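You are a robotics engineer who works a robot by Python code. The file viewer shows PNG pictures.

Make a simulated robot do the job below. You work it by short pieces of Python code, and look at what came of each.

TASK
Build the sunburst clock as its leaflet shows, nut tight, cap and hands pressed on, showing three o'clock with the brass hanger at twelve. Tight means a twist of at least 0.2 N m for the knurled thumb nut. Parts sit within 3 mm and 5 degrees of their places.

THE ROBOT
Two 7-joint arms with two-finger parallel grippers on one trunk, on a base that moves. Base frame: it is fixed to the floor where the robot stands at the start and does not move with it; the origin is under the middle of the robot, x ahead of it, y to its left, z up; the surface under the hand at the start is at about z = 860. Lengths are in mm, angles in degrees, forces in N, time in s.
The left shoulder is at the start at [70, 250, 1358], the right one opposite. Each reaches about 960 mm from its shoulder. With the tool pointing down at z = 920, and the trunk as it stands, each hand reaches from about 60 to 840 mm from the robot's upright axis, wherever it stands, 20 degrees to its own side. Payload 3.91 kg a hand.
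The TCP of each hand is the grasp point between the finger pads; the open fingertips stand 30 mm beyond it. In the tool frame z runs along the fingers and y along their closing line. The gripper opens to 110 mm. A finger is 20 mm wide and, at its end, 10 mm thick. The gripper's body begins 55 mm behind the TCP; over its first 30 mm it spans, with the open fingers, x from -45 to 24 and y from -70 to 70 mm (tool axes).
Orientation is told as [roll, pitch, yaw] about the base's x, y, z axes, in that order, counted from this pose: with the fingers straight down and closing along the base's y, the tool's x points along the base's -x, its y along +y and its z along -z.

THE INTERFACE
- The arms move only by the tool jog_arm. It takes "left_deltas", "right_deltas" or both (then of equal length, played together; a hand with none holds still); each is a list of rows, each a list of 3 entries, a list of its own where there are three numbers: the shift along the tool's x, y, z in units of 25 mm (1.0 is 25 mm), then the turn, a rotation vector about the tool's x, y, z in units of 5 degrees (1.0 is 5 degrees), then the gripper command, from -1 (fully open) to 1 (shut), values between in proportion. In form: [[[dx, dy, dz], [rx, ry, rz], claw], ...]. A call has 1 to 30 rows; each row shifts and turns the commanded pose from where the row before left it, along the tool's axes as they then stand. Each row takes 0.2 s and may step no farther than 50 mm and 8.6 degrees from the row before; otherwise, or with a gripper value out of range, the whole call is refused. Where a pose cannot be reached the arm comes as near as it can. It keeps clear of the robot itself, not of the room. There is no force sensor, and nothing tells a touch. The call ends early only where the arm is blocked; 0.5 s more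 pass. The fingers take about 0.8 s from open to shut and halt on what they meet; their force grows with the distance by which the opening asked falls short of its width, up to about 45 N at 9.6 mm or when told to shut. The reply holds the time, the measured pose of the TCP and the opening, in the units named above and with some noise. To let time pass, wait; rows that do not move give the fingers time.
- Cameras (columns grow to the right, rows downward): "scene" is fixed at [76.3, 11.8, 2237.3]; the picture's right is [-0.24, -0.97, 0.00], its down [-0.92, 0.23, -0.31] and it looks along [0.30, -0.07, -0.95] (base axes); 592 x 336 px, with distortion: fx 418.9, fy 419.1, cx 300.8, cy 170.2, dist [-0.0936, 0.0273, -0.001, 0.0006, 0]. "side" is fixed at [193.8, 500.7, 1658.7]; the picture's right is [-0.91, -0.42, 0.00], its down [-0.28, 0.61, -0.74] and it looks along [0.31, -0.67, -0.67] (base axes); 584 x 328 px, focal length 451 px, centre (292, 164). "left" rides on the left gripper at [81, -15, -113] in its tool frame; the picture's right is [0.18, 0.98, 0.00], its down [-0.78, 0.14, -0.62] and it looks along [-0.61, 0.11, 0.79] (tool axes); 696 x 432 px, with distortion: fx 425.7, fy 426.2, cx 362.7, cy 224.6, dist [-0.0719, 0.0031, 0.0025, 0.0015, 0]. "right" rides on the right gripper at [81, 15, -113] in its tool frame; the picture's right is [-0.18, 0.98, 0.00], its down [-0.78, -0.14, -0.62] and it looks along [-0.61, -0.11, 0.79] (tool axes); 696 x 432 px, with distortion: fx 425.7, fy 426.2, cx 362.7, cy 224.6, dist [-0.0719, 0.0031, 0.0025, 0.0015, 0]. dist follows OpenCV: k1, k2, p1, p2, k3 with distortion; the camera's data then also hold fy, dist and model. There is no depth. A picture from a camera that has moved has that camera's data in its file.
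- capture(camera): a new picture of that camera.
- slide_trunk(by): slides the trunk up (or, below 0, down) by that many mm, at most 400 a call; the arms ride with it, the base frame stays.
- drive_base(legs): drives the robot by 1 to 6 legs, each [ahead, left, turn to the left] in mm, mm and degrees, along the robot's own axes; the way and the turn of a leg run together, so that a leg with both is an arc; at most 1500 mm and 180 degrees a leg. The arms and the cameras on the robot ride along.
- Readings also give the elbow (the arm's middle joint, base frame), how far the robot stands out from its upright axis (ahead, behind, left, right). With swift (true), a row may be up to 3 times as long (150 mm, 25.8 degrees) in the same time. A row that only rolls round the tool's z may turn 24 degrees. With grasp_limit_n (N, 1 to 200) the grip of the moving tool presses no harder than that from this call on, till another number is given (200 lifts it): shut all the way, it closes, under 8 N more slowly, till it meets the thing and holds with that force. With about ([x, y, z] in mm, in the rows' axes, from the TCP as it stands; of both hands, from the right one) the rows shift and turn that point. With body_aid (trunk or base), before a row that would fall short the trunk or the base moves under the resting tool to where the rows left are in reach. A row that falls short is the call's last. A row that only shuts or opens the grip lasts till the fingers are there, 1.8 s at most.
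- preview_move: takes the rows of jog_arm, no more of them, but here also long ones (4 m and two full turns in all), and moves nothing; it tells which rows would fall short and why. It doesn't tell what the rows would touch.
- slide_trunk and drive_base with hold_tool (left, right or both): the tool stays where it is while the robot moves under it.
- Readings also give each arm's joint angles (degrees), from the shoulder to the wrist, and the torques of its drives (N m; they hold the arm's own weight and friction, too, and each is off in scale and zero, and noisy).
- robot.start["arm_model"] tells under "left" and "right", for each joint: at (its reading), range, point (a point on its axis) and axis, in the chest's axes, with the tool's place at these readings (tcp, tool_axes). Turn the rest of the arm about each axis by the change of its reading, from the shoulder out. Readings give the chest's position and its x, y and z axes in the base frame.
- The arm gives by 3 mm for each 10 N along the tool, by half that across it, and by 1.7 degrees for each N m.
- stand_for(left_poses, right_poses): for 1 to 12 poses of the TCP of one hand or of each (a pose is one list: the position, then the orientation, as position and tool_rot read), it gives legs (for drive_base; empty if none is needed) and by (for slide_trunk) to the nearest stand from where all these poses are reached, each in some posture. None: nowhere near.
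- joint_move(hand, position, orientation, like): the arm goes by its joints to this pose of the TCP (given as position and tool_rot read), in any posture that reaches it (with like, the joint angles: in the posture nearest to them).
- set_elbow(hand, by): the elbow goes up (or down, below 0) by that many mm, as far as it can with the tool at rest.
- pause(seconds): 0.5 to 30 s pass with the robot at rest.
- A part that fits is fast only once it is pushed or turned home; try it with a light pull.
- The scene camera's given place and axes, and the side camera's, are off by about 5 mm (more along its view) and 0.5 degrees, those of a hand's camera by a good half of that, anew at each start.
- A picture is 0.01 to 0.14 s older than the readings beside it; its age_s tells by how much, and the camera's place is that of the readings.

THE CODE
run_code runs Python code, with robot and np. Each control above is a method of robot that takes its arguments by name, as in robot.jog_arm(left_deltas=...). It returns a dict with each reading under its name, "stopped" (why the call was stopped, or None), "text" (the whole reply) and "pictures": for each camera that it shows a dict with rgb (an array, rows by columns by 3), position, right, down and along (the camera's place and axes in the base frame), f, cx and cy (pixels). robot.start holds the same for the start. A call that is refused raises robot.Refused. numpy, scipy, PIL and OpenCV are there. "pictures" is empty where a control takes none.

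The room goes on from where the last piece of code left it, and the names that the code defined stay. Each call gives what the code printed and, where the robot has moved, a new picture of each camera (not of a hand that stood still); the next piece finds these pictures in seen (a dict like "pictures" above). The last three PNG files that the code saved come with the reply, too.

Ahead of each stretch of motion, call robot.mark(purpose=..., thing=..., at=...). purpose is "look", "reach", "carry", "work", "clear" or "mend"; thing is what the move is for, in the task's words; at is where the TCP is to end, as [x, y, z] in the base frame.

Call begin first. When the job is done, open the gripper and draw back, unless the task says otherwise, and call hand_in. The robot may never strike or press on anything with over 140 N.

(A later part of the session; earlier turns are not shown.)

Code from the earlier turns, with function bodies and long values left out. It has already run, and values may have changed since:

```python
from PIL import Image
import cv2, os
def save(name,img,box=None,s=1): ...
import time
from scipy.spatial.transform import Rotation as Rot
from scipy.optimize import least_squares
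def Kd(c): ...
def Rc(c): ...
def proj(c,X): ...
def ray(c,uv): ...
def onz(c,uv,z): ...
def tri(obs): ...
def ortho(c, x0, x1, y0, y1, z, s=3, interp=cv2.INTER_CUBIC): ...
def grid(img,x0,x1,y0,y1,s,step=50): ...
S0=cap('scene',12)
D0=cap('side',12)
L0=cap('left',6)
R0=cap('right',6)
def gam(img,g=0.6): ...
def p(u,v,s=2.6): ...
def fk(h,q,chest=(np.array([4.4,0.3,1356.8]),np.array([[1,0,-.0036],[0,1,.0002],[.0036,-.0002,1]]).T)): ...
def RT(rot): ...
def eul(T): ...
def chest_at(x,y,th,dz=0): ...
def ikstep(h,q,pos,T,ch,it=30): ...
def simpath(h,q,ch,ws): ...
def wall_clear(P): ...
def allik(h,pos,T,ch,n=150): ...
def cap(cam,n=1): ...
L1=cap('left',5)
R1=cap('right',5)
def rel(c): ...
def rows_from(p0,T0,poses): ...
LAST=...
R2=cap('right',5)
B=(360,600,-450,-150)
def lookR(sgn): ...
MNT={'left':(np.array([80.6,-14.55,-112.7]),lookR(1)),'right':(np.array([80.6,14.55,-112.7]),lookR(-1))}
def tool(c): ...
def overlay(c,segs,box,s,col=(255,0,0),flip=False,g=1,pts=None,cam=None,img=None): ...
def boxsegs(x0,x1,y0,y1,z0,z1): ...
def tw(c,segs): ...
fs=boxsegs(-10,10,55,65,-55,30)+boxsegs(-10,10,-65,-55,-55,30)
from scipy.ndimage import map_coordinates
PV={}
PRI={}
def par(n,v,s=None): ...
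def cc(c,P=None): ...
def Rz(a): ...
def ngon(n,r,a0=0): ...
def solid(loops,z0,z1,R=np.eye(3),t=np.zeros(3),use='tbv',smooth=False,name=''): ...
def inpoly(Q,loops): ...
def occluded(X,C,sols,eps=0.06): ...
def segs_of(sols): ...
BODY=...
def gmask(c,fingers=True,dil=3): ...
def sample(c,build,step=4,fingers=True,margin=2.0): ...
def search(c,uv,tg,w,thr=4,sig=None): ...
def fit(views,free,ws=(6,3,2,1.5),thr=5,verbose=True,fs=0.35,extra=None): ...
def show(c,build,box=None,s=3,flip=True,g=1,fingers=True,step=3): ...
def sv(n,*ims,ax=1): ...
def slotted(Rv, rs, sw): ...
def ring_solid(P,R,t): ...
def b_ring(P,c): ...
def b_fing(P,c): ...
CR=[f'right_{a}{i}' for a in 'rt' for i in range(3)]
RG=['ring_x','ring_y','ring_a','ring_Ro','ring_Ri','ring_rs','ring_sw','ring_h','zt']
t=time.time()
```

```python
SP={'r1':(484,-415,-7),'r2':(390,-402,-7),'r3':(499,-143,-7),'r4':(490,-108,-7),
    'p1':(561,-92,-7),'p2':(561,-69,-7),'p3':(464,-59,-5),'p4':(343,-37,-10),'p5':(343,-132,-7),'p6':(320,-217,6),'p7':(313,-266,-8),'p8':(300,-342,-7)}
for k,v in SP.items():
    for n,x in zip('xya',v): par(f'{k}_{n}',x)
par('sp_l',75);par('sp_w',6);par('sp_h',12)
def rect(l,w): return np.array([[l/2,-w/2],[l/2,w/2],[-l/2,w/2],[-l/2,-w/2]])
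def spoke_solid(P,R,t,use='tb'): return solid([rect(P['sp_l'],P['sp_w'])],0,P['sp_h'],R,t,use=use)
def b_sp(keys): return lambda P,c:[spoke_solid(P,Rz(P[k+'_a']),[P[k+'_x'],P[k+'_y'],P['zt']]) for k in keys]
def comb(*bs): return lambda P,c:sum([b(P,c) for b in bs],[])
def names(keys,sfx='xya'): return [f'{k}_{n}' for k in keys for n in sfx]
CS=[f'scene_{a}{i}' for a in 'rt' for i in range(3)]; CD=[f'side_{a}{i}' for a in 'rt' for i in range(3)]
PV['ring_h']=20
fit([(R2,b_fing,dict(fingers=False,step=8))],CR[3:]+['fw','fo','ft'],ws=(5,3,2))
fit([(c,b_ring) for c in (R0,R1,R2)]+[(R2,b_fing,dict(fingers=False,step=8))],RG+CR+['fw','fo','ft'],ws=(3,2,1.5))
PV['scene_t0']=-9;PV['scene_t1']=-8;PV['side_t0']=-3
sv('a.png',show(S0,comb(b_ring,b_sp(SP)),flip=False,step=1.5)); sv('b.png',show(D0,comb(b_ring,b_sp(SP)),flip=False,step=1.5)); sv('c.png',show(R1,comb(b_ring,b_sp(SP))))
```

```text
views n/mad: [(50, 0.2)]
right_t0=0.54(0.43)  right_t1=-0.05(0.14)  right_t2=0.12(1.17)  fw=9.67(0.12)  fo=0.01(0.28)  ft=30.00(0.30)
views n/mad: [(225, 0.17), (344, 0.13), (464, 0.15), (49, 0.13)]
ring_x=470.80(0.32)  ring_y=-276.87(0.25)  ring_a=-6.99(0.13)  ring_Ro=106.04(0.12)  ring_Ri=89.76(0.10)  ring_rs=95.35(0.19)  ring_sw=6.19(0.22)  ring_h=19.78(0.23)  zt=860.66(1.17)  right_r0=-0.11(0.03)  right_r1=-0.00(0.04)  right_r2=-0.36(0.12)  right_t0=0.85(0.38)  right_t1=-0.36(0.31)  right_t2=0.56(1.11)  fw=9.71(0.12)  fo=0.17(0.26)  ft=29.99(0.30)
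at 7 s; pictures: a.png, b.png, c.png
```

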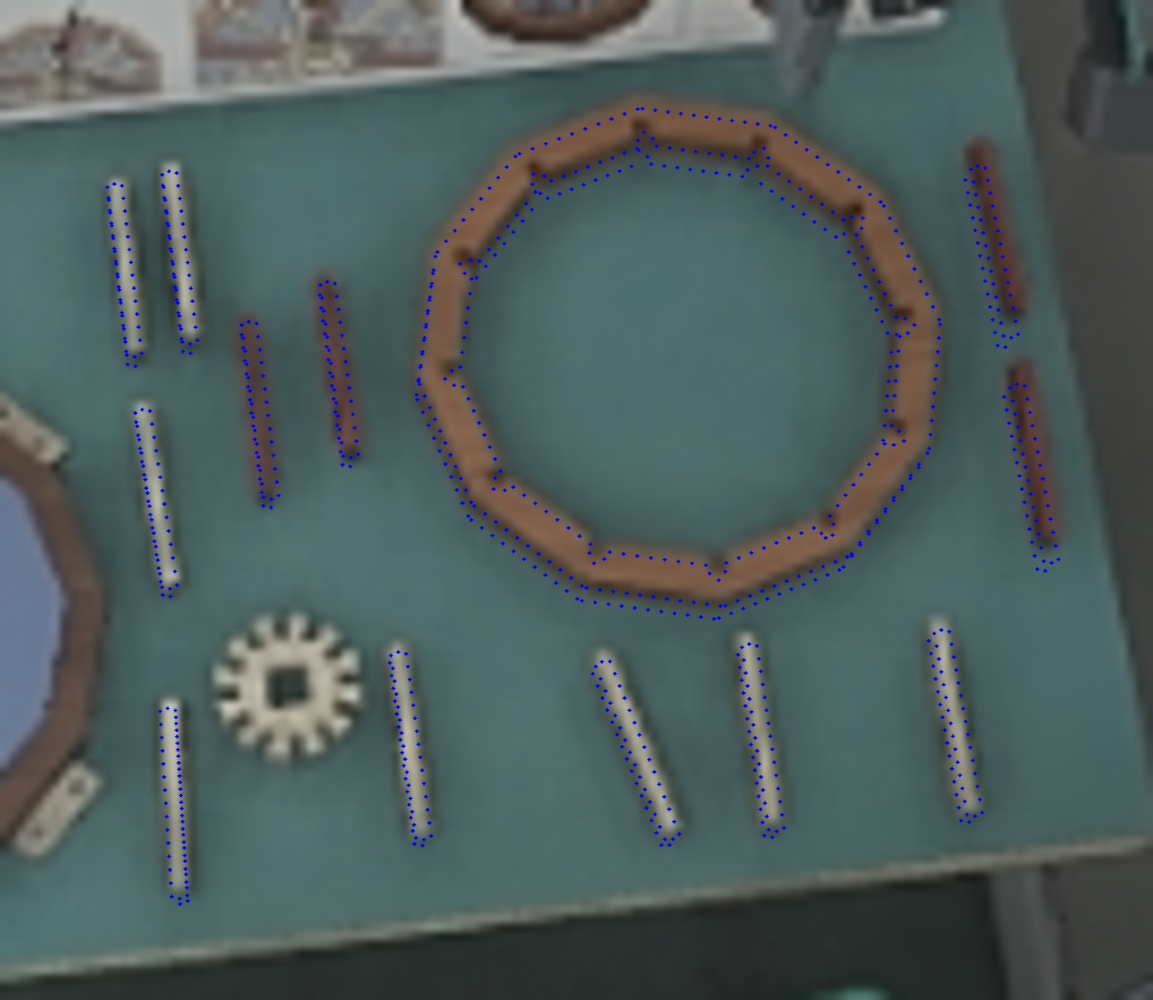

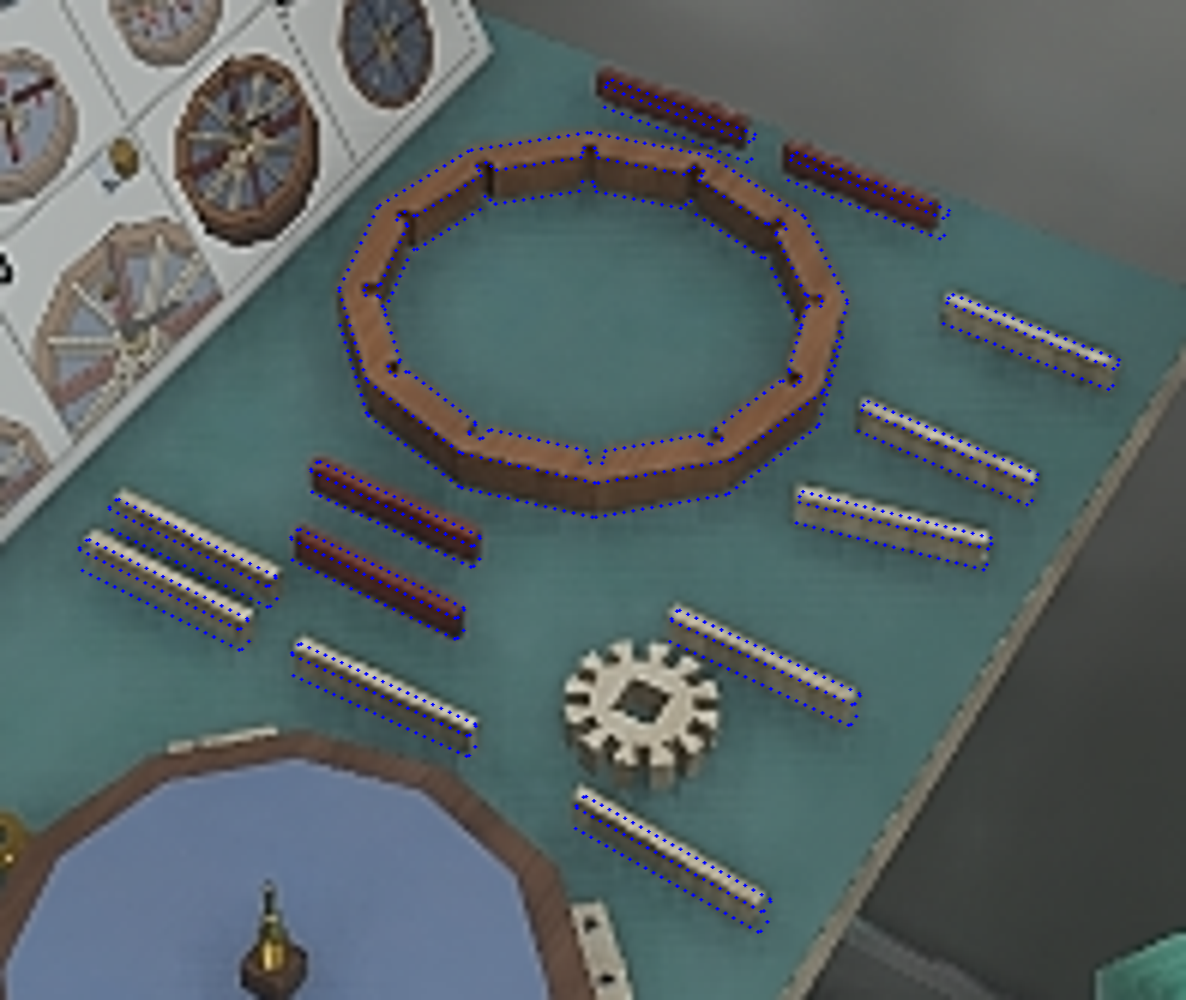

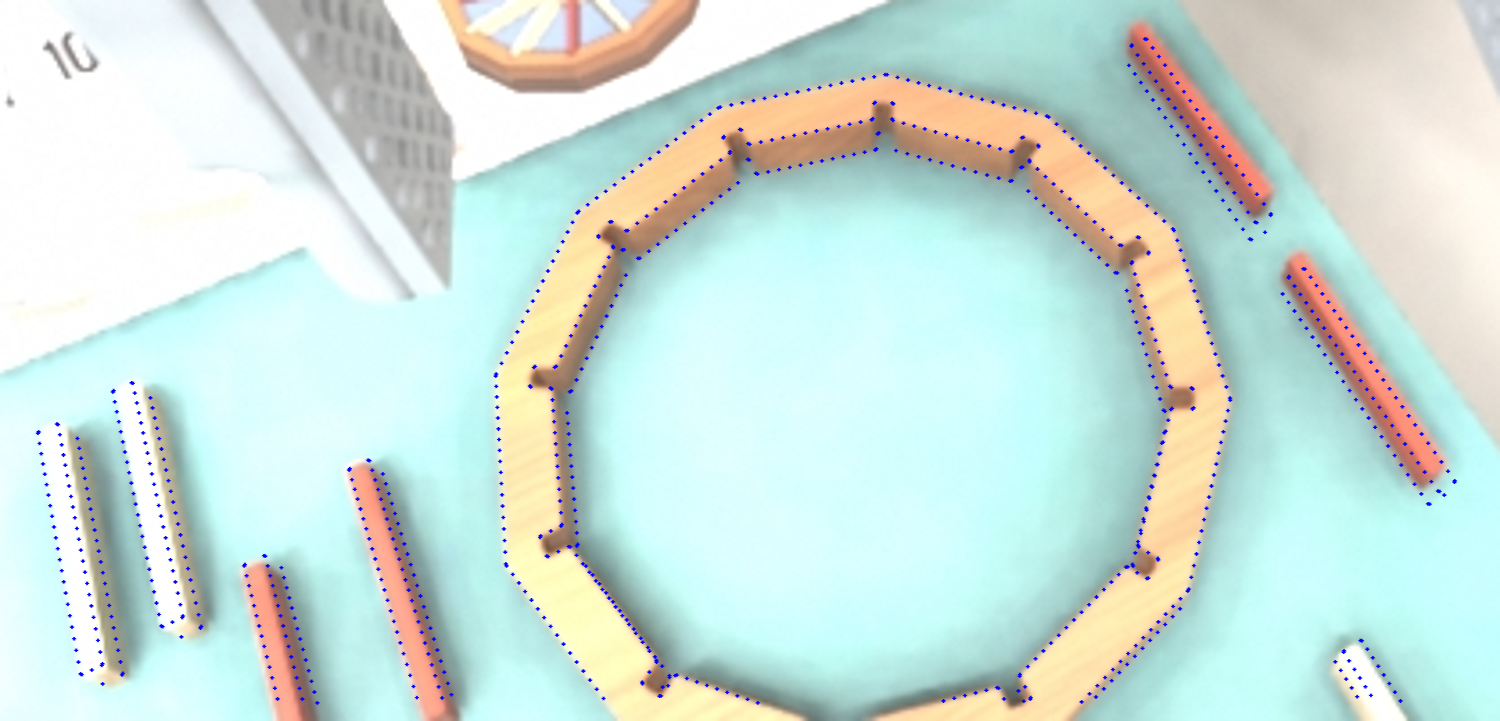

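```python
PV['r1_x']+=6;PV['r1_y']-=4;PV['r2_x']+=5;PV['r2_y']-=1; PV['scene_t0']=-13
fit([(S0,b_ring,dict(step=2,margin=1))],CS[3:5],ws=(2,1.5,1)); fit([(D0,b_ring,dict(step=2,margin=1))],CD[3:5],ws=(2,1.5,1))
lo=dict(step=2,margin=.7,w=.6)
allb=comb(b_ring,b_sp(SP))
V=[(c,allb) for c in (R0,R1,R2)]+[(R2,b_fing,dict(fingers=False,step=8)),(S0,allb,lo),(D0,allb,lo)]
fit(V[:3]+V[4:],names(SP),ws=(3,2))
fit(V,RG+CR+CS+CD+['fw','fo','ft','sp_l','sp_w','sp_h']+names(SP),ws=(2,1.5,1))
par('bx',449);par('by',75);par('ba',-7);par('b_R',106);par('b_h',16);par('d_R',89.5);par('d_h',4);par('sq_w',15);par('sq_h',11)
def base_solids(P):
    R=Rz(P['ba']); t=np.array([P['bx'],P['by'],P['zt']]); z1=P['b_h']+P['d_h']
    return [solid([ngon(12,P['b_R'])],0,P['b_h'],R,t,'t'),solid([ngon(12,P['d_R'])],P['b_h'],z1,R,t,'tb'),solid([rect(P['sq_w'],P['sq_w'])],z1,z1+P['sq_h'],R,t,'tbv')]
b_base=lambda P,c:base_solids(P)
par('hub_x',377);par('hub_y',-90);par('hub_a',-7);par('hub_R',28.5);par('hub_rs',19.5);par('hub_sw',6.4);par('hub_h',12);par('hub_sq',16)
def hub_loops(P):
    Rr=P['hub_R'];sw=P['hub_sw']/2;xo=np.sqrt(Rr**2-sw**2)
    b=np.array([[xo,-sw],[P['hub_rs'],-sw],[P['hub_rs'],sw],[xo,sw]])
    return [np.vstack([b@Rz(30*k)[:2,:2].T for k in range(12)]),rect(P['hub_sq'],P['hub_sq'])]
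def hub_solid(P,R,t,use='tb'): return solid(hub_loops(P),0,P['hub_h'],R,t,use)
b_hub=lambda P,c:[hub_solid(P,Rz(P['hub_a']),[P['hub_x'],P['hub_y'],P['zt']])]
sv('a.png',show(S0,comb(b_base,b_hub),flip=False,step=1.5)); sv('b.png',show(D0,comb(b_base,b_hub),flip=False,step=1.5)); sv('c.png',show(R2,allb))
```

```text
views n/mad: [(220, 0.2)]
scene_t0=-13.12(0.43)  scene_t1=-7.10(0.41)
views n/mad: [(276, 0.11)]
side_t0=-3.69(0.29)  side_t1=1.15(0.29)
views n/mad: [(457, 0.27), (645, 0.19), (793, 0.22), (608, 0.24), (848, 0.22)]
r1_x=489.28(0.57)  r1_y=-419.22(0.14)  r1_a=-5.20(0.36)  r2_x=394.08(0.50)  r2_y=-404.77(0.14)  r2_a=-8.92(0.31)  r3_x=498.79(0.47)  r3_y=-142.76(0.11)  r3_a=-6.28(0.25)  r4_x=489.37(0.66)  r4_y=-106.64(0.19)  r4_a=-7.46(0.49)  p1_x=561.25(0.69)  p1_y=-92.31(0.20)  p1_a=-7.22(0.51)  p2_x=561.09(1.01)  p2_y=-70.56(0.21)  p2_a=-7.52(0.49)  p3_x=464.21(2.72)  p3_y=-60.07(0.86)  p3_a=-6.11(2.02)  p4_x=345.15(2.49)  p4_y=-38.29(0.77)  p4_a=-10.98(1.58)  p5_x=344.07(2.36)  p5_y=-131.89(0.74)  p5_a=-7.99(1.71)  p6_x=320.53(3.61)  p6_y=-217.99(0.85)  p6_a=5.79(2.02)  p7_x=67.71(3.00)  p7_y=-233.64(1.85)  p7_a=-11.32(3.98)  p8_x=300.23(0.43)  p8_y=-340.71(0.58)  p8_a=-5.57(1.10)
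views n/mad: [(423, 0.18), (643, 0.15), (817, 0.13), (47, 0.16), (596, 0.17), (810, 0.11)]
ring_x=470.86(0.30)  ring_y=-276.91(0.23)  ring_a=-6.97(0.12)  ring_Ro=106.11(0.10)  ring_Ri=89.84(0.08)  ring_rs=95.42(0.18)  ring_sw=6.21(0.22)  ring_h=19.92(0.20)  zt=860.64(1.35)  right_r0=-0.10(0.02)  right_r1=-0.01(0.03)  right_r2=-0.39(0.11)  right_t0=0.92(0.38)  right_t1=-0.39(0.30)  right_t2=0.22(1.31)  scene_r0=-0.14(0.25)  scene_r1=0.35(0.24)  scene_r2=-0.34(0.26)  scene_t0=-1.54(5.82)  scene_t1=-2.67(5.82)  scene_t2=-4.01(4.07)  side_r0=0.10(0.21)  side_r1=0.08(0.22)  side_r2=0.01(0.22)  side_t0=-2.20(4.89)  side_t1=-1.44(2.34)  side_t2=0.63(4.85)  fw=9.72(0.12)  fo=0.21(0.26)  ft=29.99(0.30)  sp_l=74.81(0.46)  sp_w=5.71(0.09)  sp_h=14.65(0.19)  r1_x=488.99(0.68)  r1_y=-419.00(0.28)  r1_a=-5.15(0.28)  r2_x=394.29(0.67)  r2_y=-403.69(0.39)  r2_a=-8.96(0.26)  r3_x=498.34(0.38)  r3_y=-143.33(0.24)  r3_a=-6.25(0.21)  r4_x=487.97(0.54)  r4_y=-107.32(0.28)  r4_a=-7.78(0.30)  p1_x=560.25(0.98)  p1_y=-93.05(0.34)  p1_a=-7.16(0.52)  p2_x=558.89(0.85)  p2_y=-71.63(0.35)  p2_a=-7.71(0.48)  p3_x=462.90(2.84)  p3_y=-59.53(0.80)  p3_a=-5.60(1.57)  p4_x=344.64(2.33)  p4_y=-37.65(1.00)  p4_a=-11.19(1.41)  p5_x=343.90(2.54)  p5_y=-130.96(0.97)  p5_a=-8.01(1.61)  p6_x=609.89(69.93)  p6_y=-185.56(8.54)  p6_a=3.88(0.85)  p7_x=69.04(3.43)  p7_y=-232.77(2.34)  p7_a=-10.72(3.17)  p8_x=300.30(0.61)  p8_y=-339.26(0.80)  p8_a=-7.85(1.29)
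at 7 s; pictures: a.png, b.png, c.png
```

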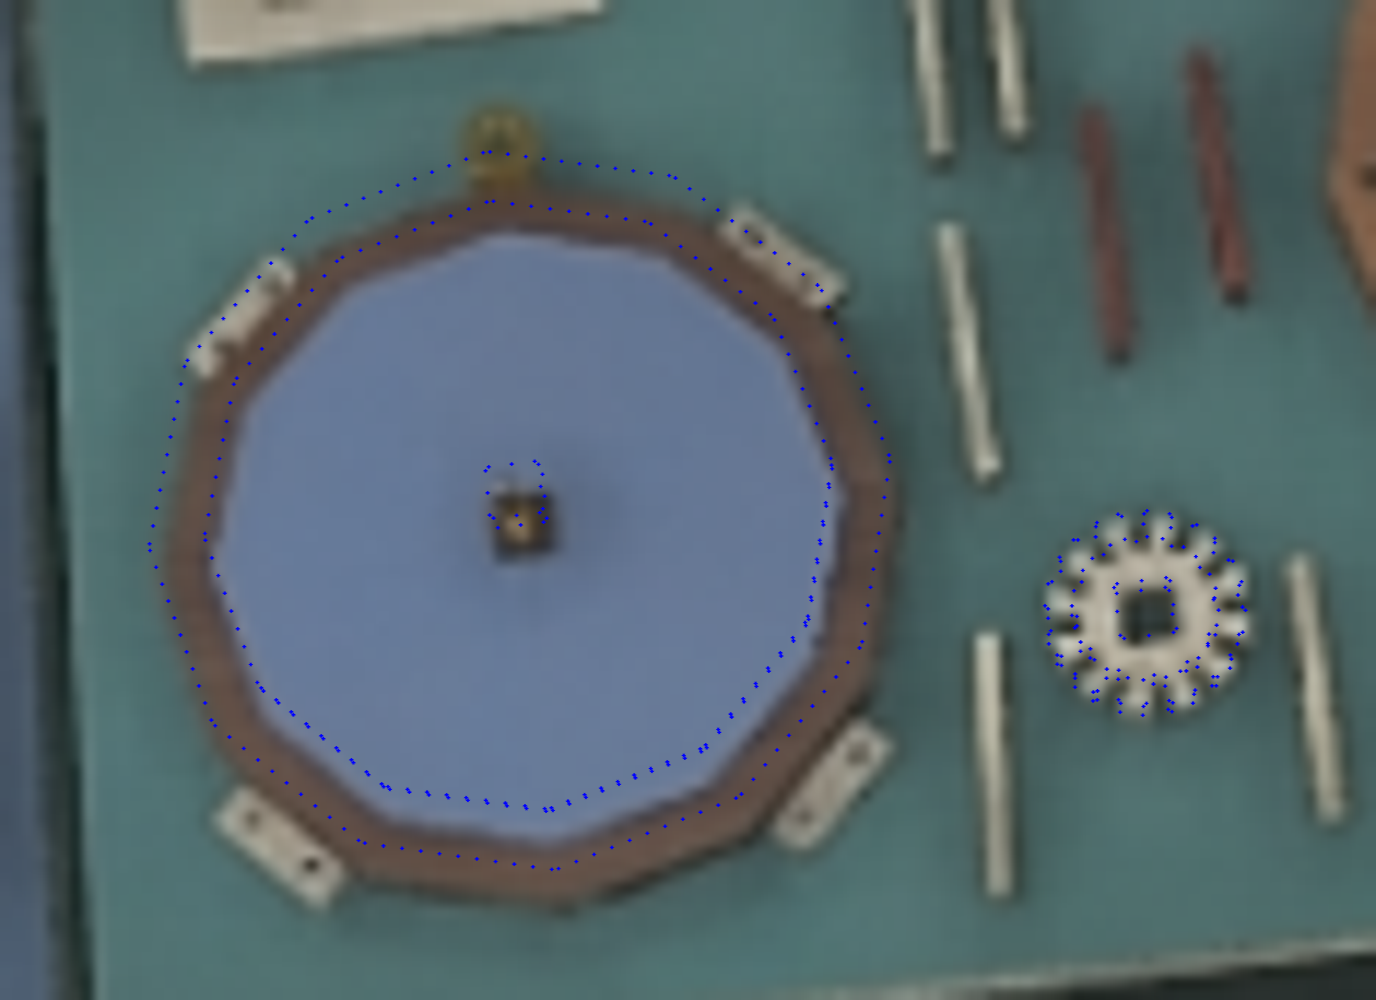

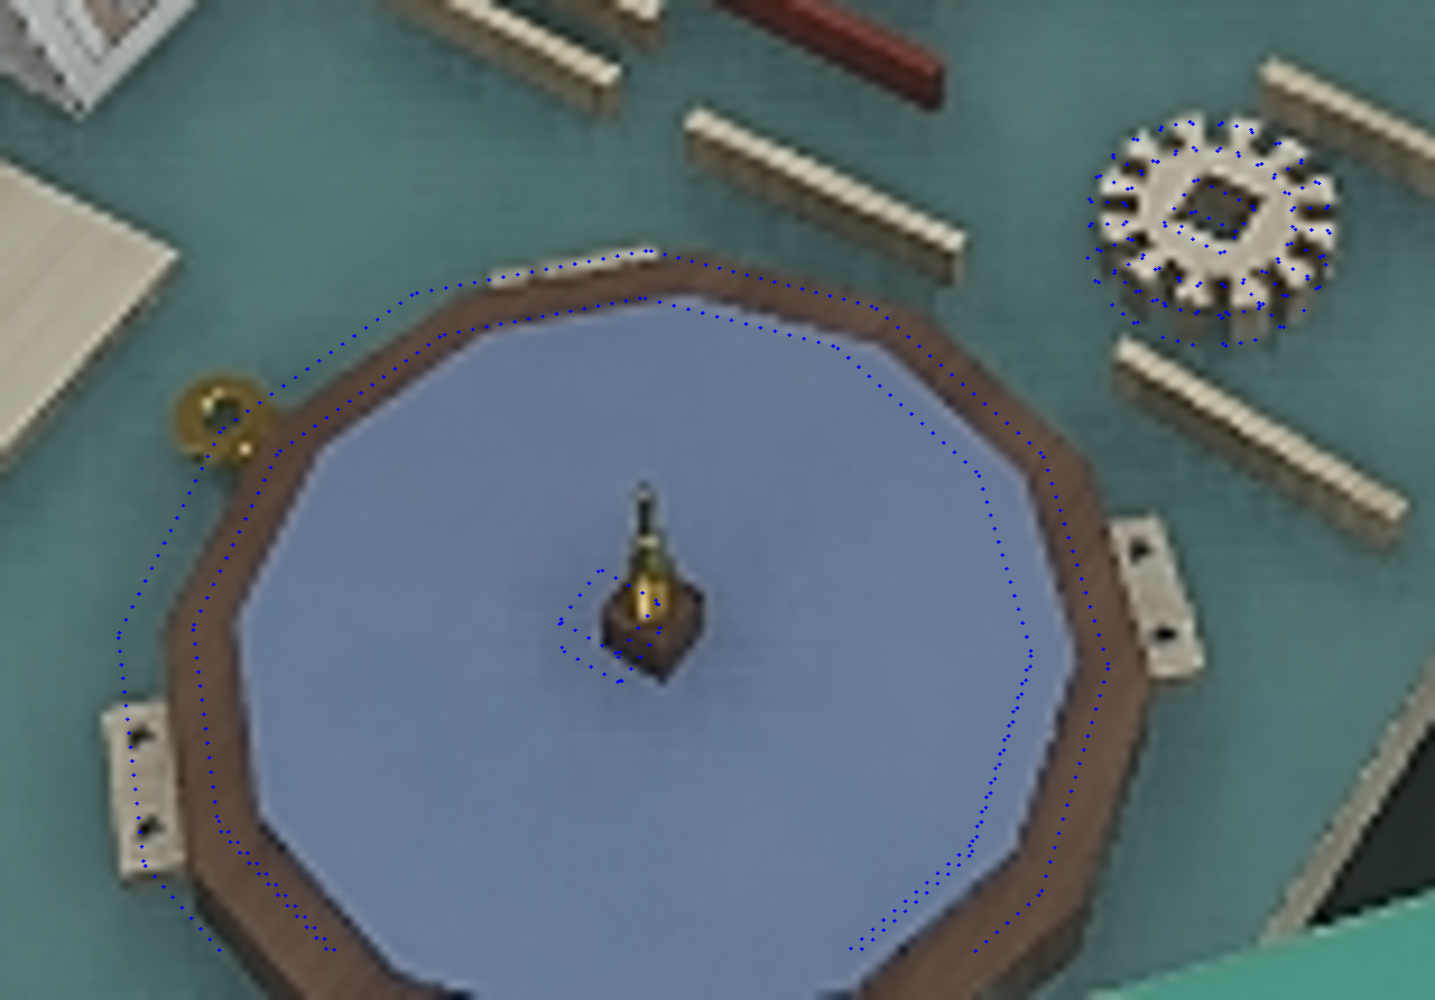

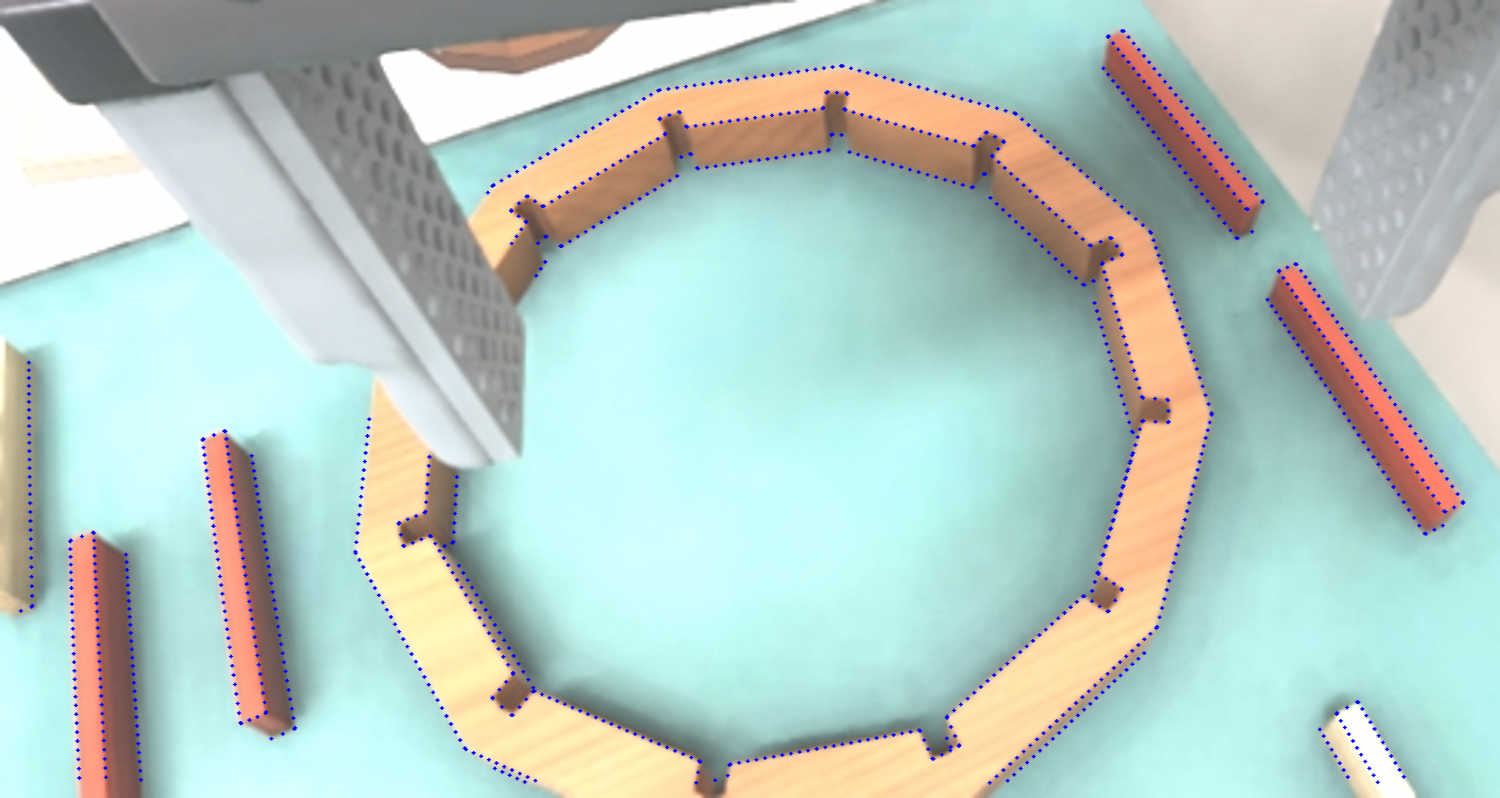

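```python
import inspect
_fit=fit
def fit(views,free,ws=(6,3,2,1.5),damp=4.,extra=None,**kw):
    x0={n:PV[n] for n in free}
    ex=lambda P:[(P[n]-x0[n])/damp for n in free]+(list(extra(P)) if extra else [])
    return _fit(views,free,ws,extra=ex,**kw)
for k in ('p6','p7'):
    for n,x in zip('xya',SP[k]): PV[f'{k}_{n}']=x
PV['bx']=438.5;PV['by']=72;PV['hub_h']=15;PV['hub_x']=375
fit([(S0,b_sp(['p6','p7']),lo),(D0,b_sp(['p6','p7']),lo)],names(['p6','p7']),ws=(2,1.5,1))
fit([(S0,b_base,lo),(D0,b_base,lo)],['bx','by','ba','b_h','d_R','sq_w','sq_h','b_R'],ws=(3,2,1.5,1))
fit([(S0,b_hub,lo),(D0,b_hub,lo)],['hub_x','hub_y','hub_a','hub_h','hub_R','hub_sq','hub_rs'],ws=(1.5,1,1))
sv('b.png',show(D0,comb(b_base,b_hub),flip=False,step=1.5))
k=cc(D0); 
for uv in ([200+617/9,230+382/9],[200+620/9,230+435/9],[200+622/9,230+470/9]):
    d=ray(k,np.array(uv)-.45)[0]; t=((np.array([PV['bx'],PV['by']])-k['position'][:2])@d[:2])/(d[:2]@d[:2]); print(k['position']+t*d)
```

```text
views n/mad: [(66, 0.18), (93, 0.12)]
p6_x=319.98(3.98)  p6_y=-216.76(0.78)  p6_a=5.70(1.65)  p7_x=313.26(3.96)  p7_y=-264.11(0.94)  p7_a=-7.84(1.82)
views n/mad: [(225, 0.21), (266, 0.14)]
bx=438.69(0.48)  by=74.20(0.59)  ba=-7.82(0.91)  b_h=21.53(1.25)  d_R=89.13(0.35)  sq_w=15.25(1.66)  sq_h=11.13(3.06)  b_R=105.38(0.41)
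views n/mad: [(73, 0.23), (108, 0.09)]
hub_x=375.01(0.64)  hub_y=-90.77(0.97)  hub_a=-7.14(1.29)  hub_h=15.00(1.52)  hub_R=28.25(0.81)  hub_sq=16.28(1.86)  hub_rs=19.04(1.10)
[438.93  74.33 942.67]
[438.96  74.36 923.36]
[438.99  74.37 910.29]
at 7 s; pictures: b.png
```

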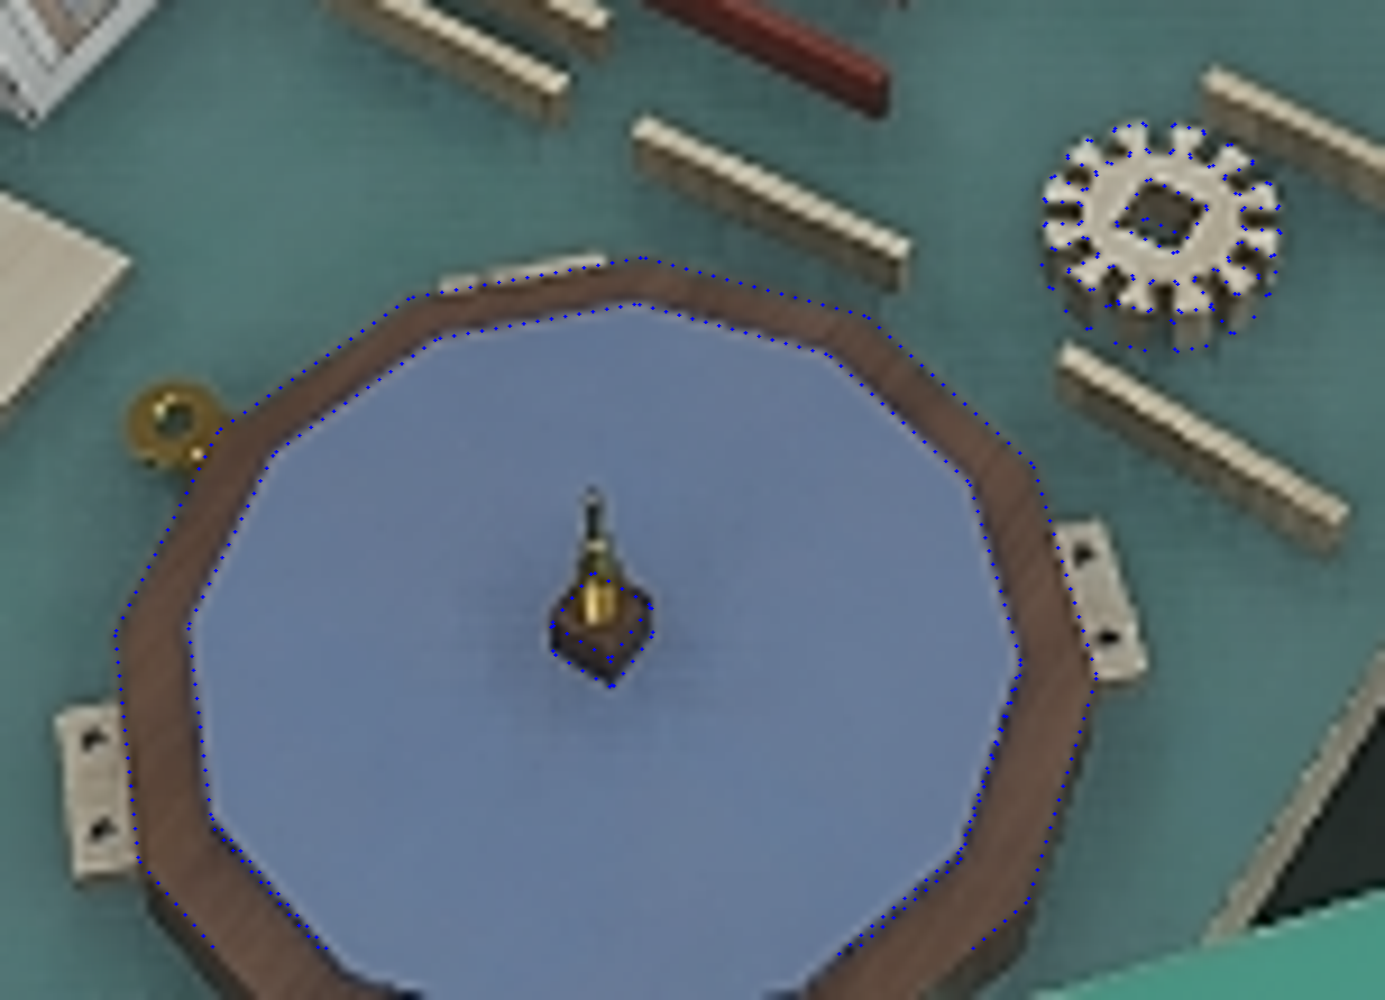

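```python
CMD={'right':[np.array([400,-280,1040.]),RT([0,0,-22]),110.],'left':[np.array([697.6,160.7,1141.5]),RT([0,0,-25.3]),110.]}
ACT={'right':tool(R2),'left':tool(L1)}
LOG=[]
def W(p=None,yaw=None,op=None,v=200,tilt=None,hold=0,w=40): return dict(p=p,yaw=yaw,op=op,v=v,tilt=tilt,hold=hold,w=w)
def plan(h,wps,tau=0.4,base=None):
    pa,Ta=base or ACT[h]; e=eul(Ta)
    if h in YAW: e[2]+=360*round((YAW[h]-e[2])/360)
    cur=np.r_[pa,e,CMD[h][2]]; K=[cur.copy()]; ts=[0.]; s0=cur.copy()
    for w in wps:
        n=cur.copy()
        if w['p'] is not None: n[:3]=w['p']
        if w['yaw'] is not None: n[5]=w['yaw']
        if w['tilt'] is not None: n[3:5]=w['tilt']
        if w['op'] is not None: n[6]=w['op']
        dt=max(np.linalg.norm(n[:3]-cur[:3])/w['v'],np.linalg.norm(n[3:6]-cur[3:6])/w['w'],abs(n[6]-cur[6])/140,0.02)
        K.append(n); ts.append(ts[-1]+dt)
        if w['hold']: K.append(n); ts.append(ts[-1]+w['hold'])
        cur=n
    K=np.array(K); ts=np.array(ts); Tt=ts[-1]+tau; N=max(1,int(np.ceil(Tt/0.2-1e-6))); out=[]
    for i in range(1,N+1):
        tt=i*Tt/N-np.linspace(0,tau,21); out.append([np.interp(tt,ts,K[:,j]).mean() for j in range(7)])
    out=np.array(out); pc,Tc,_=CMD[h]; dT=Ta.T@Tc
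    poses=[(pc+(o[:3]-s0[:3]),RT(o[3:6])@dT,o[6]) for o in out]
    return poses,out
YAW={}
def run(plans,n=0,quiet=False,**kw):
    global LAST
    N=max(len(p[0]) for p in plans.values()); R={}
    for h,(poses,out) in plans.items():
        poses=poses+[poses[-1]]*(N-len(poses)); R[h]=(poses,rows_from(CMD[h][0],CMD[h][1],poses))
    for i in range(0,N,30):
        r=robot.jog_arm(**{h+'_deltas':R[h][1][i:i+30] for h in R},**kw); LAST=r
        for h in R: CMD[h]=list(R[h][0][min(i+30,N)-1])
        if r['stopped']: print('STOPPED',r['stopped']); print(r['text']); break
    cs={}
    for h in R:
        c=cap(h,max(n,1)); ACT[h]=tool(c); cs[h]=c; o=plans[h][1][-1]; YAW[h]=o[5]; e=eul(ACT[h][1]); e[2]+=360*round((o[5]-e[2])/360)
        LOG.append((h,CMD[h][0].copy(),eul(CMD[h][1]),ACT[h][0].copy(),e.copy(),c['tcp'],c['rot'],c['q'],r[h+'_joint torques']))
        if not quiet: print(h,f't={r["time"]} rows={N} at',ACT[h][0],e,'err',ACT[h][0]-o[:3],e-o[3:6],'open',r[h+'_opening'],'\n   act-cmd',ACT[h][0]-CMD[h][0],'q',r[h+'_joint angles'],'elb',r[h+'_elbow'],'tq',r[h+'_joint torques'])
    return cs if len(cs)>1 else cs[h]
def go(h,wps,n=1,tau=0.4,quiet=False,**kw): return run({h:plan(h,wps,tau)},n,quiet,**kw)
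def grip(h,op,n=1,**kw):
    pc,Tc,_=CMD[h]; pa,Ta=ACT[h]; e=eul(Ta); e[2]+=360*round((YAW.get(h,e[2])-e[2])/360)
    return run({h:([(pc,Tc,op)],np.array([np.r_[pa,e,op]]))},n,**kw)
def prev(h,wps):
    poses,out=plan(h,wps); st=max(1,int(np.ceil(len(poses)/28))); ps=poses[st-1::st]+[poses[-1]]
    return robot.preview_move(**{h+'_deltas':rows_from(CMD[h][0],CMD[h][1],ps)})['text']
def u2(a): return np.array([np.cos(np.radians(a)),np.sin(np.radians(a)),0])
an=PV['ring_a']+75; rm=(PV['ring_Ro']+PV['ring_Ri'])/2*np.cos(np.radians(15))
G=np.array([PV['ring_x'],PV['ring_y'],PV['zt']+37.5])+rm*u2(an); print(G,an-90)
Z=np.array([0,0,1.])
wps=[W(G+50*Z,an-90,40,tilt=(0,0)),W(G,v=80)]
print(prev('right',wps+[W(G+105*Z),W([474,162,1003]),W([474,162,919])]))
robot.mark(purpose='reach',thing='clock ring',at=G.tolist())
R3=go('right',wps,4); print(LAST['pictures'].keys())
sv('a.png',show(R3,allb))
```

```text
[ 506.26 -189.14  898.14] -21.965632009384493
every row is in reach
right t=9.7 rows=10 at [ 506.48 -188.14  899.68] [  0.15   0.06 -21.73] err [0.22 1.   1.53] [0.15 0.06 0.24] open 39.8 
   act-cmd [0.82 0.24 0.54] q [30.9, 34.1, -47.3, 97.3, 44.9, -94.7, 39.1] elb [142.8, -282.7, 1075.9] tq [15.88, 3.52, 6.09, 7.47, 0.12, -0.27, 0.08]
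dict_keys([])
at 10 s; pictures: scene, right, side, a.png
```

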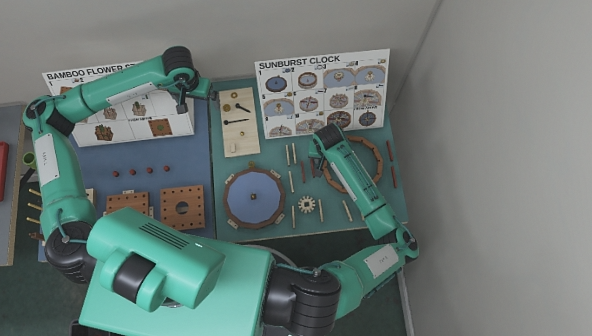

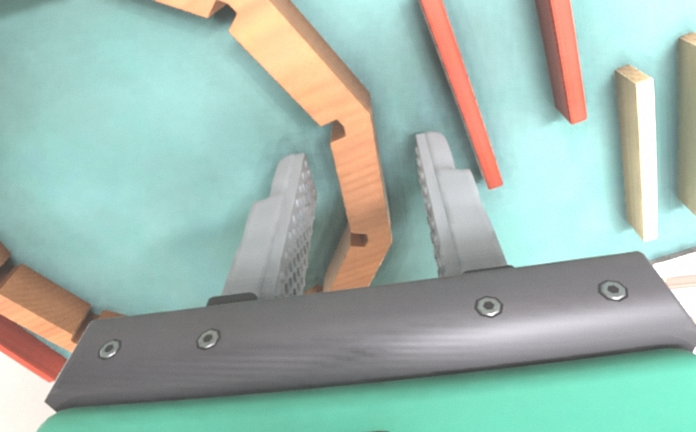

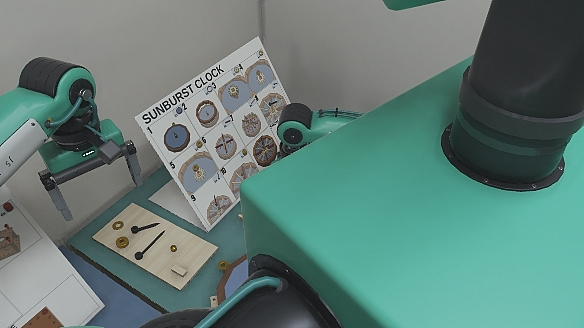

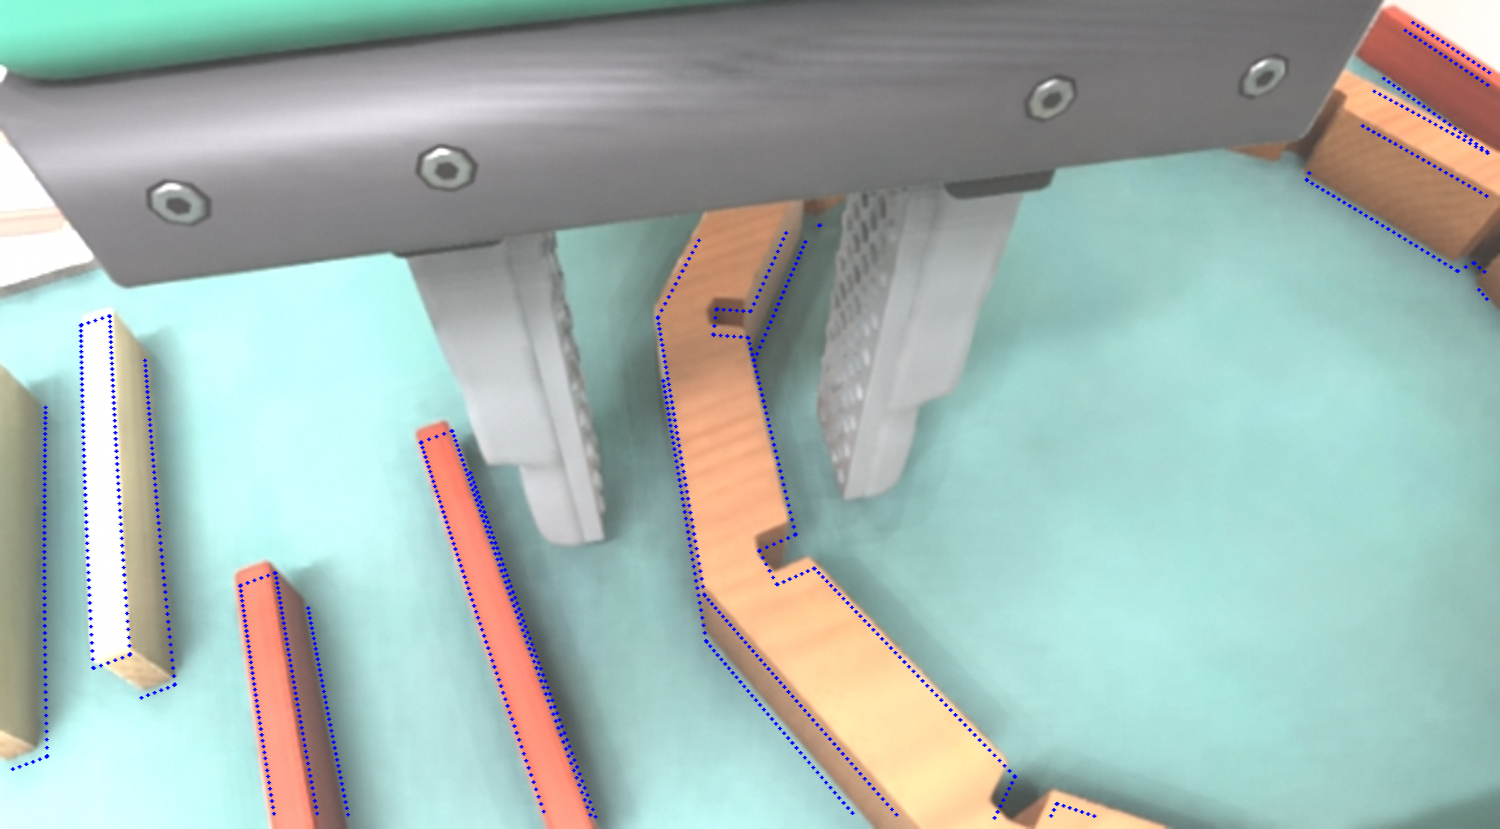

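```python
near=['r1','r2','r3','r4','p1','p2']
nb=comb(b_ring,b_sp(near))
fo=dict(fingers=False,step=8)
V=[(c,nb) for c in (R0,R1,R2,R3)]+[(R2,b_fing,fo),(R3,b_fing,fo)]
PV0=dict(PV)
fit(V,RG+CR+['fw','fo','ft','sp_l','sp_w','sp_h']+names(near),ws=(7,4,2,1.5))
sv('a.png',show(R3,comb(nb,b_fing),fingers=False))
```

```text
views n/mad: [(444, 0.28), (616, 0.2), (760, 0.26), (766, 0.28), (31, 0.66), (59, 0.51)]
ring_x=469.39(0.25)  ring_y=-275.86(0.16)  ring_a=-7.57(0.07)  ring_Ro=105.88(0.06)  ring_Ri=89.92(0.06)  ring_rs=95.57(0.15)  ring_sw=6.40(0.19)  ring_h=20.26(0.13)  zt=862.28(0.83)  right_r0=-0.33(0.02)  right_r1=-0.17(0.03)  right_r2=0.08(0.06)  right_t0=3.70(0.27)  right_t1=-0.07(0.12)  right_t2=-0.82(0.84)  fw=10.38(0.23)  fo=1.12(0.11)  ft=30.03(0.30)  sp_l=75.93(0.46)  sp_w=5.72(0.06)  sp_h=14.90(0.13)  r1_x=486.72(0.67)  r1_y=-417.84(0.20)  r1_a=-5.75(0.27)  r2_x=391.72(0.76)  r2_y=-401.60(0.24)  r2_a=-9.49(0.24)  r3_x=498.37(0.35)  r3_y=-142.20(0.16)  r3_a=-6.64(0.12)  r4_x=488.26(0.38)  r4_y=-105.97(0.20)  r4_a=-8.03(0.21)  p1_x=560.06(0.39)  p1_y=-93.12(0.18)  p1_a=-8.07(0.16)  p2_x=559.98(0.37)  p2_y=-71.01(0.22)  p2_a=-8.09(0.34)
at 10 s; pictures: a.png
```

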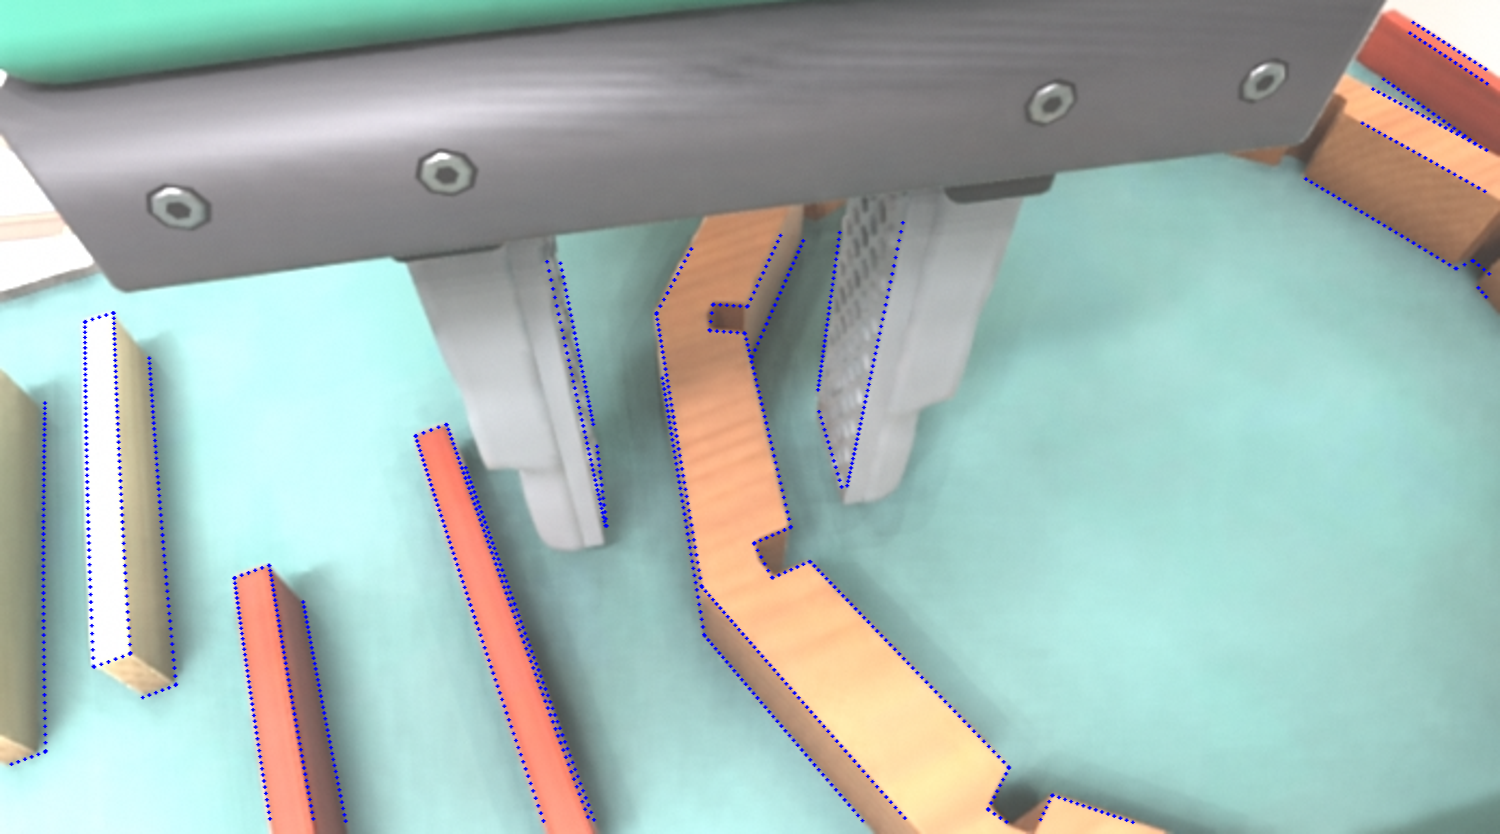

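```python
_vid=[0]
def vpar(c,sr=0.15,st=1.0):
    if 'id' not in c:
        _vid[0]+=1; c['id']=f'v{_vid[0]}'
        for i in range(3): par(f"{c['id']}_r{i}",0,sr); par(f"{c['id']}_t{i}",0,st)
    return [f"{c['id']}_{a}{i}" for a in 'rt' for i in range(3)]
def tool0(c):
    if '_tool' not in c:
        pm,Rm=MNT[c['name']]; T=Rc(c).T@Rm; c['_tool']=(c['position']-T@pm,T)
    return c['_tool']
def toolP(c,P=None):
    P=P or PV; a,T=tool0(c)
    if 'id' in c:
        n=c['id']; return a+np.array([P[f'{n}_t{i}'] for i in range(3)]),Rot.from_rotvec(np.radians([P[f'{n}_r{i}'] for i in range(3)])).as_matrix()@T
    return a,T
tool=tool0
def cc(c,P=None):
    P=P or PV; h=c['name']; d={k:c[k] for k in ('f','cx','cy','fy','dist') if k in c}
    rv=np.radians([P[f'{h}_r{i}'] for i in range(3)]); t=np.array([P[f'{h}_t{i}'] for i in range(3)]); dR=Rot.from_rotvec(rv).as_matrix()
    if h in MNT:
        a,T=toolP(c,P); pm,Rm=MNT[h]; R=Rm@dR.T@T.T; d['position']=a+T@(pm+t)
        k=P.get(h+'_f',0); d['f']=c['f']*(1+k/100); d['fy']=c['fy']*(1+k/100)
    else: R=Rc(c)@dR.T; d['position']=c['position']+t
    d['right'],d['down'],d['along']=R; d['rgb']=c['rgb']
    return d
def b_fing(P,c):
    a,T=toolP(c,P); o=c['open']/2+P['fo']; w=P['fw']; t=P['ft']; S=[]
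    for sg in (1,-1): S+=[[[-w+2,sg*o,t],[w-2,sg*o,t]],[[-w,sg*o,t-4],[-w,sg*o,-40]],[[w,sg*o,t-4],[w,sg*o,-40]]]
    return [dict(segs=S,R=T,t=a)]
VP=sum([vpar(c) for c in (R0,R1,R2,R3)],[])
for n in CR+['fw','fo','ft']: PV[n]=PV0[n]
PV[R3['id']+'_t0']=-2.2;PV[R3['id']+'_t1']=0.9
V=[(c,nb) for c in (R0,R1,R2,R3)]+[(R2,b_fing,fo)]
fit(V[3:4],vpar(R3),ws=(4,2,1.5))
fit(V,RG+CR+['fw','fo','ft','sp_l','sp_w','sp_h']+names(near)+VP,ws=(3,2,1.5))
sv('a.png',show(R3,comb(nb,b_fing),fingers=False))
```

```text
views n/mad: [(761, 0.3)]
v4_r0=0.17(0.03)  v4_r1=-0.07(0.09)  v4_r2=-0.42(0.04)  v4_t0=-2.73(0.10)  v4_t1=1.07(0.04)  v4_t2=1.21(0.08)
views n/mad: [(448, 0.22), (617, 0.18), (773, 0.11), (761, 0.25), (47, 0.15)]
ring_x=470.97(0.67)  ring_y=-276.38(0.59)  ring_a=-7.38(0.22)  ring_Ro=105.68(0.32)  ring_Ri=89.73(0.27)  ring_rs=95.27(0.31)  ring_sw=6.41(0.15)  ring_h=20.19(0.14)  zt=861.38(1.40)  right_r0=-0.16(0.09)  right_r1=0.10(0.10)  right_r2=0.02(0.21)  right_t0=0.44(0.48)  right_t1=0.42(0.47)  right_t2=-0.02(1.02)  fw=9.67(0.12)  fo=0.09(0.26)  ft=30.00(0.30)  sp_l=75.73(0.53)  sp_w=5.66(0.06)  sp_h=14.84(0.13)  r1_x=487.38(1.16)  r1_y=-418.09(0.83)  r1_a=-5.51(0.33)  r2_x=393.34(0.91)  r2_y=-402.23(0.87)  r2_a=-9.27(0.32)  r3_x=498.98(0.90)  r3_y=-143.00(0.65)  r3_a=-6.70(0.24)  r4_x=488.99(0.97)  r4_y=-106.90(0.71)  r4_a=-8.25(0.28)  p1_x=560.57(1.07)  p1_y=-94.44(0.81)  p1_a=-8.25(0.27)  p2_x=560.47(1.13)  p2_y=-72.01(0.87)  p2_a=-8.01(0.41)  v1_r0=0.03(0.11)  v1_r1=-0.02(0.12)  v1_r2=0.03(0.10)  v1_t0=0.13(0.74)  v1_t1=-0.10(0.73)  v1_t2=0.28(0.68)  v2_r0=0.01(0.10)  v2_r1=-0.04(0.11)  v2_r2=-0.01(0.10)  v2_t0=0.54(0.69)  v2_t1=0.29(0.68)  v2_t2=-0.15(0.64)  v3_r0=0.04(0.09)  v3_r1=-0.04(0.10)  v3_r2=0.04(0.09)  v3_t0=0.17(0.57)  v3_t1=0.33(0.56)  v3_t2=0.43(0.52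)  v4_r0=0.01(0.08)  v4_r1=0.08(0.11)  v4_r2=-0.07(0.09)  v4_t0=-1.33(0.60)  v4_t1=-0.02(0.63)  v4_t2=-0.47(0.73)
at 10 s; pictures: a.png
```

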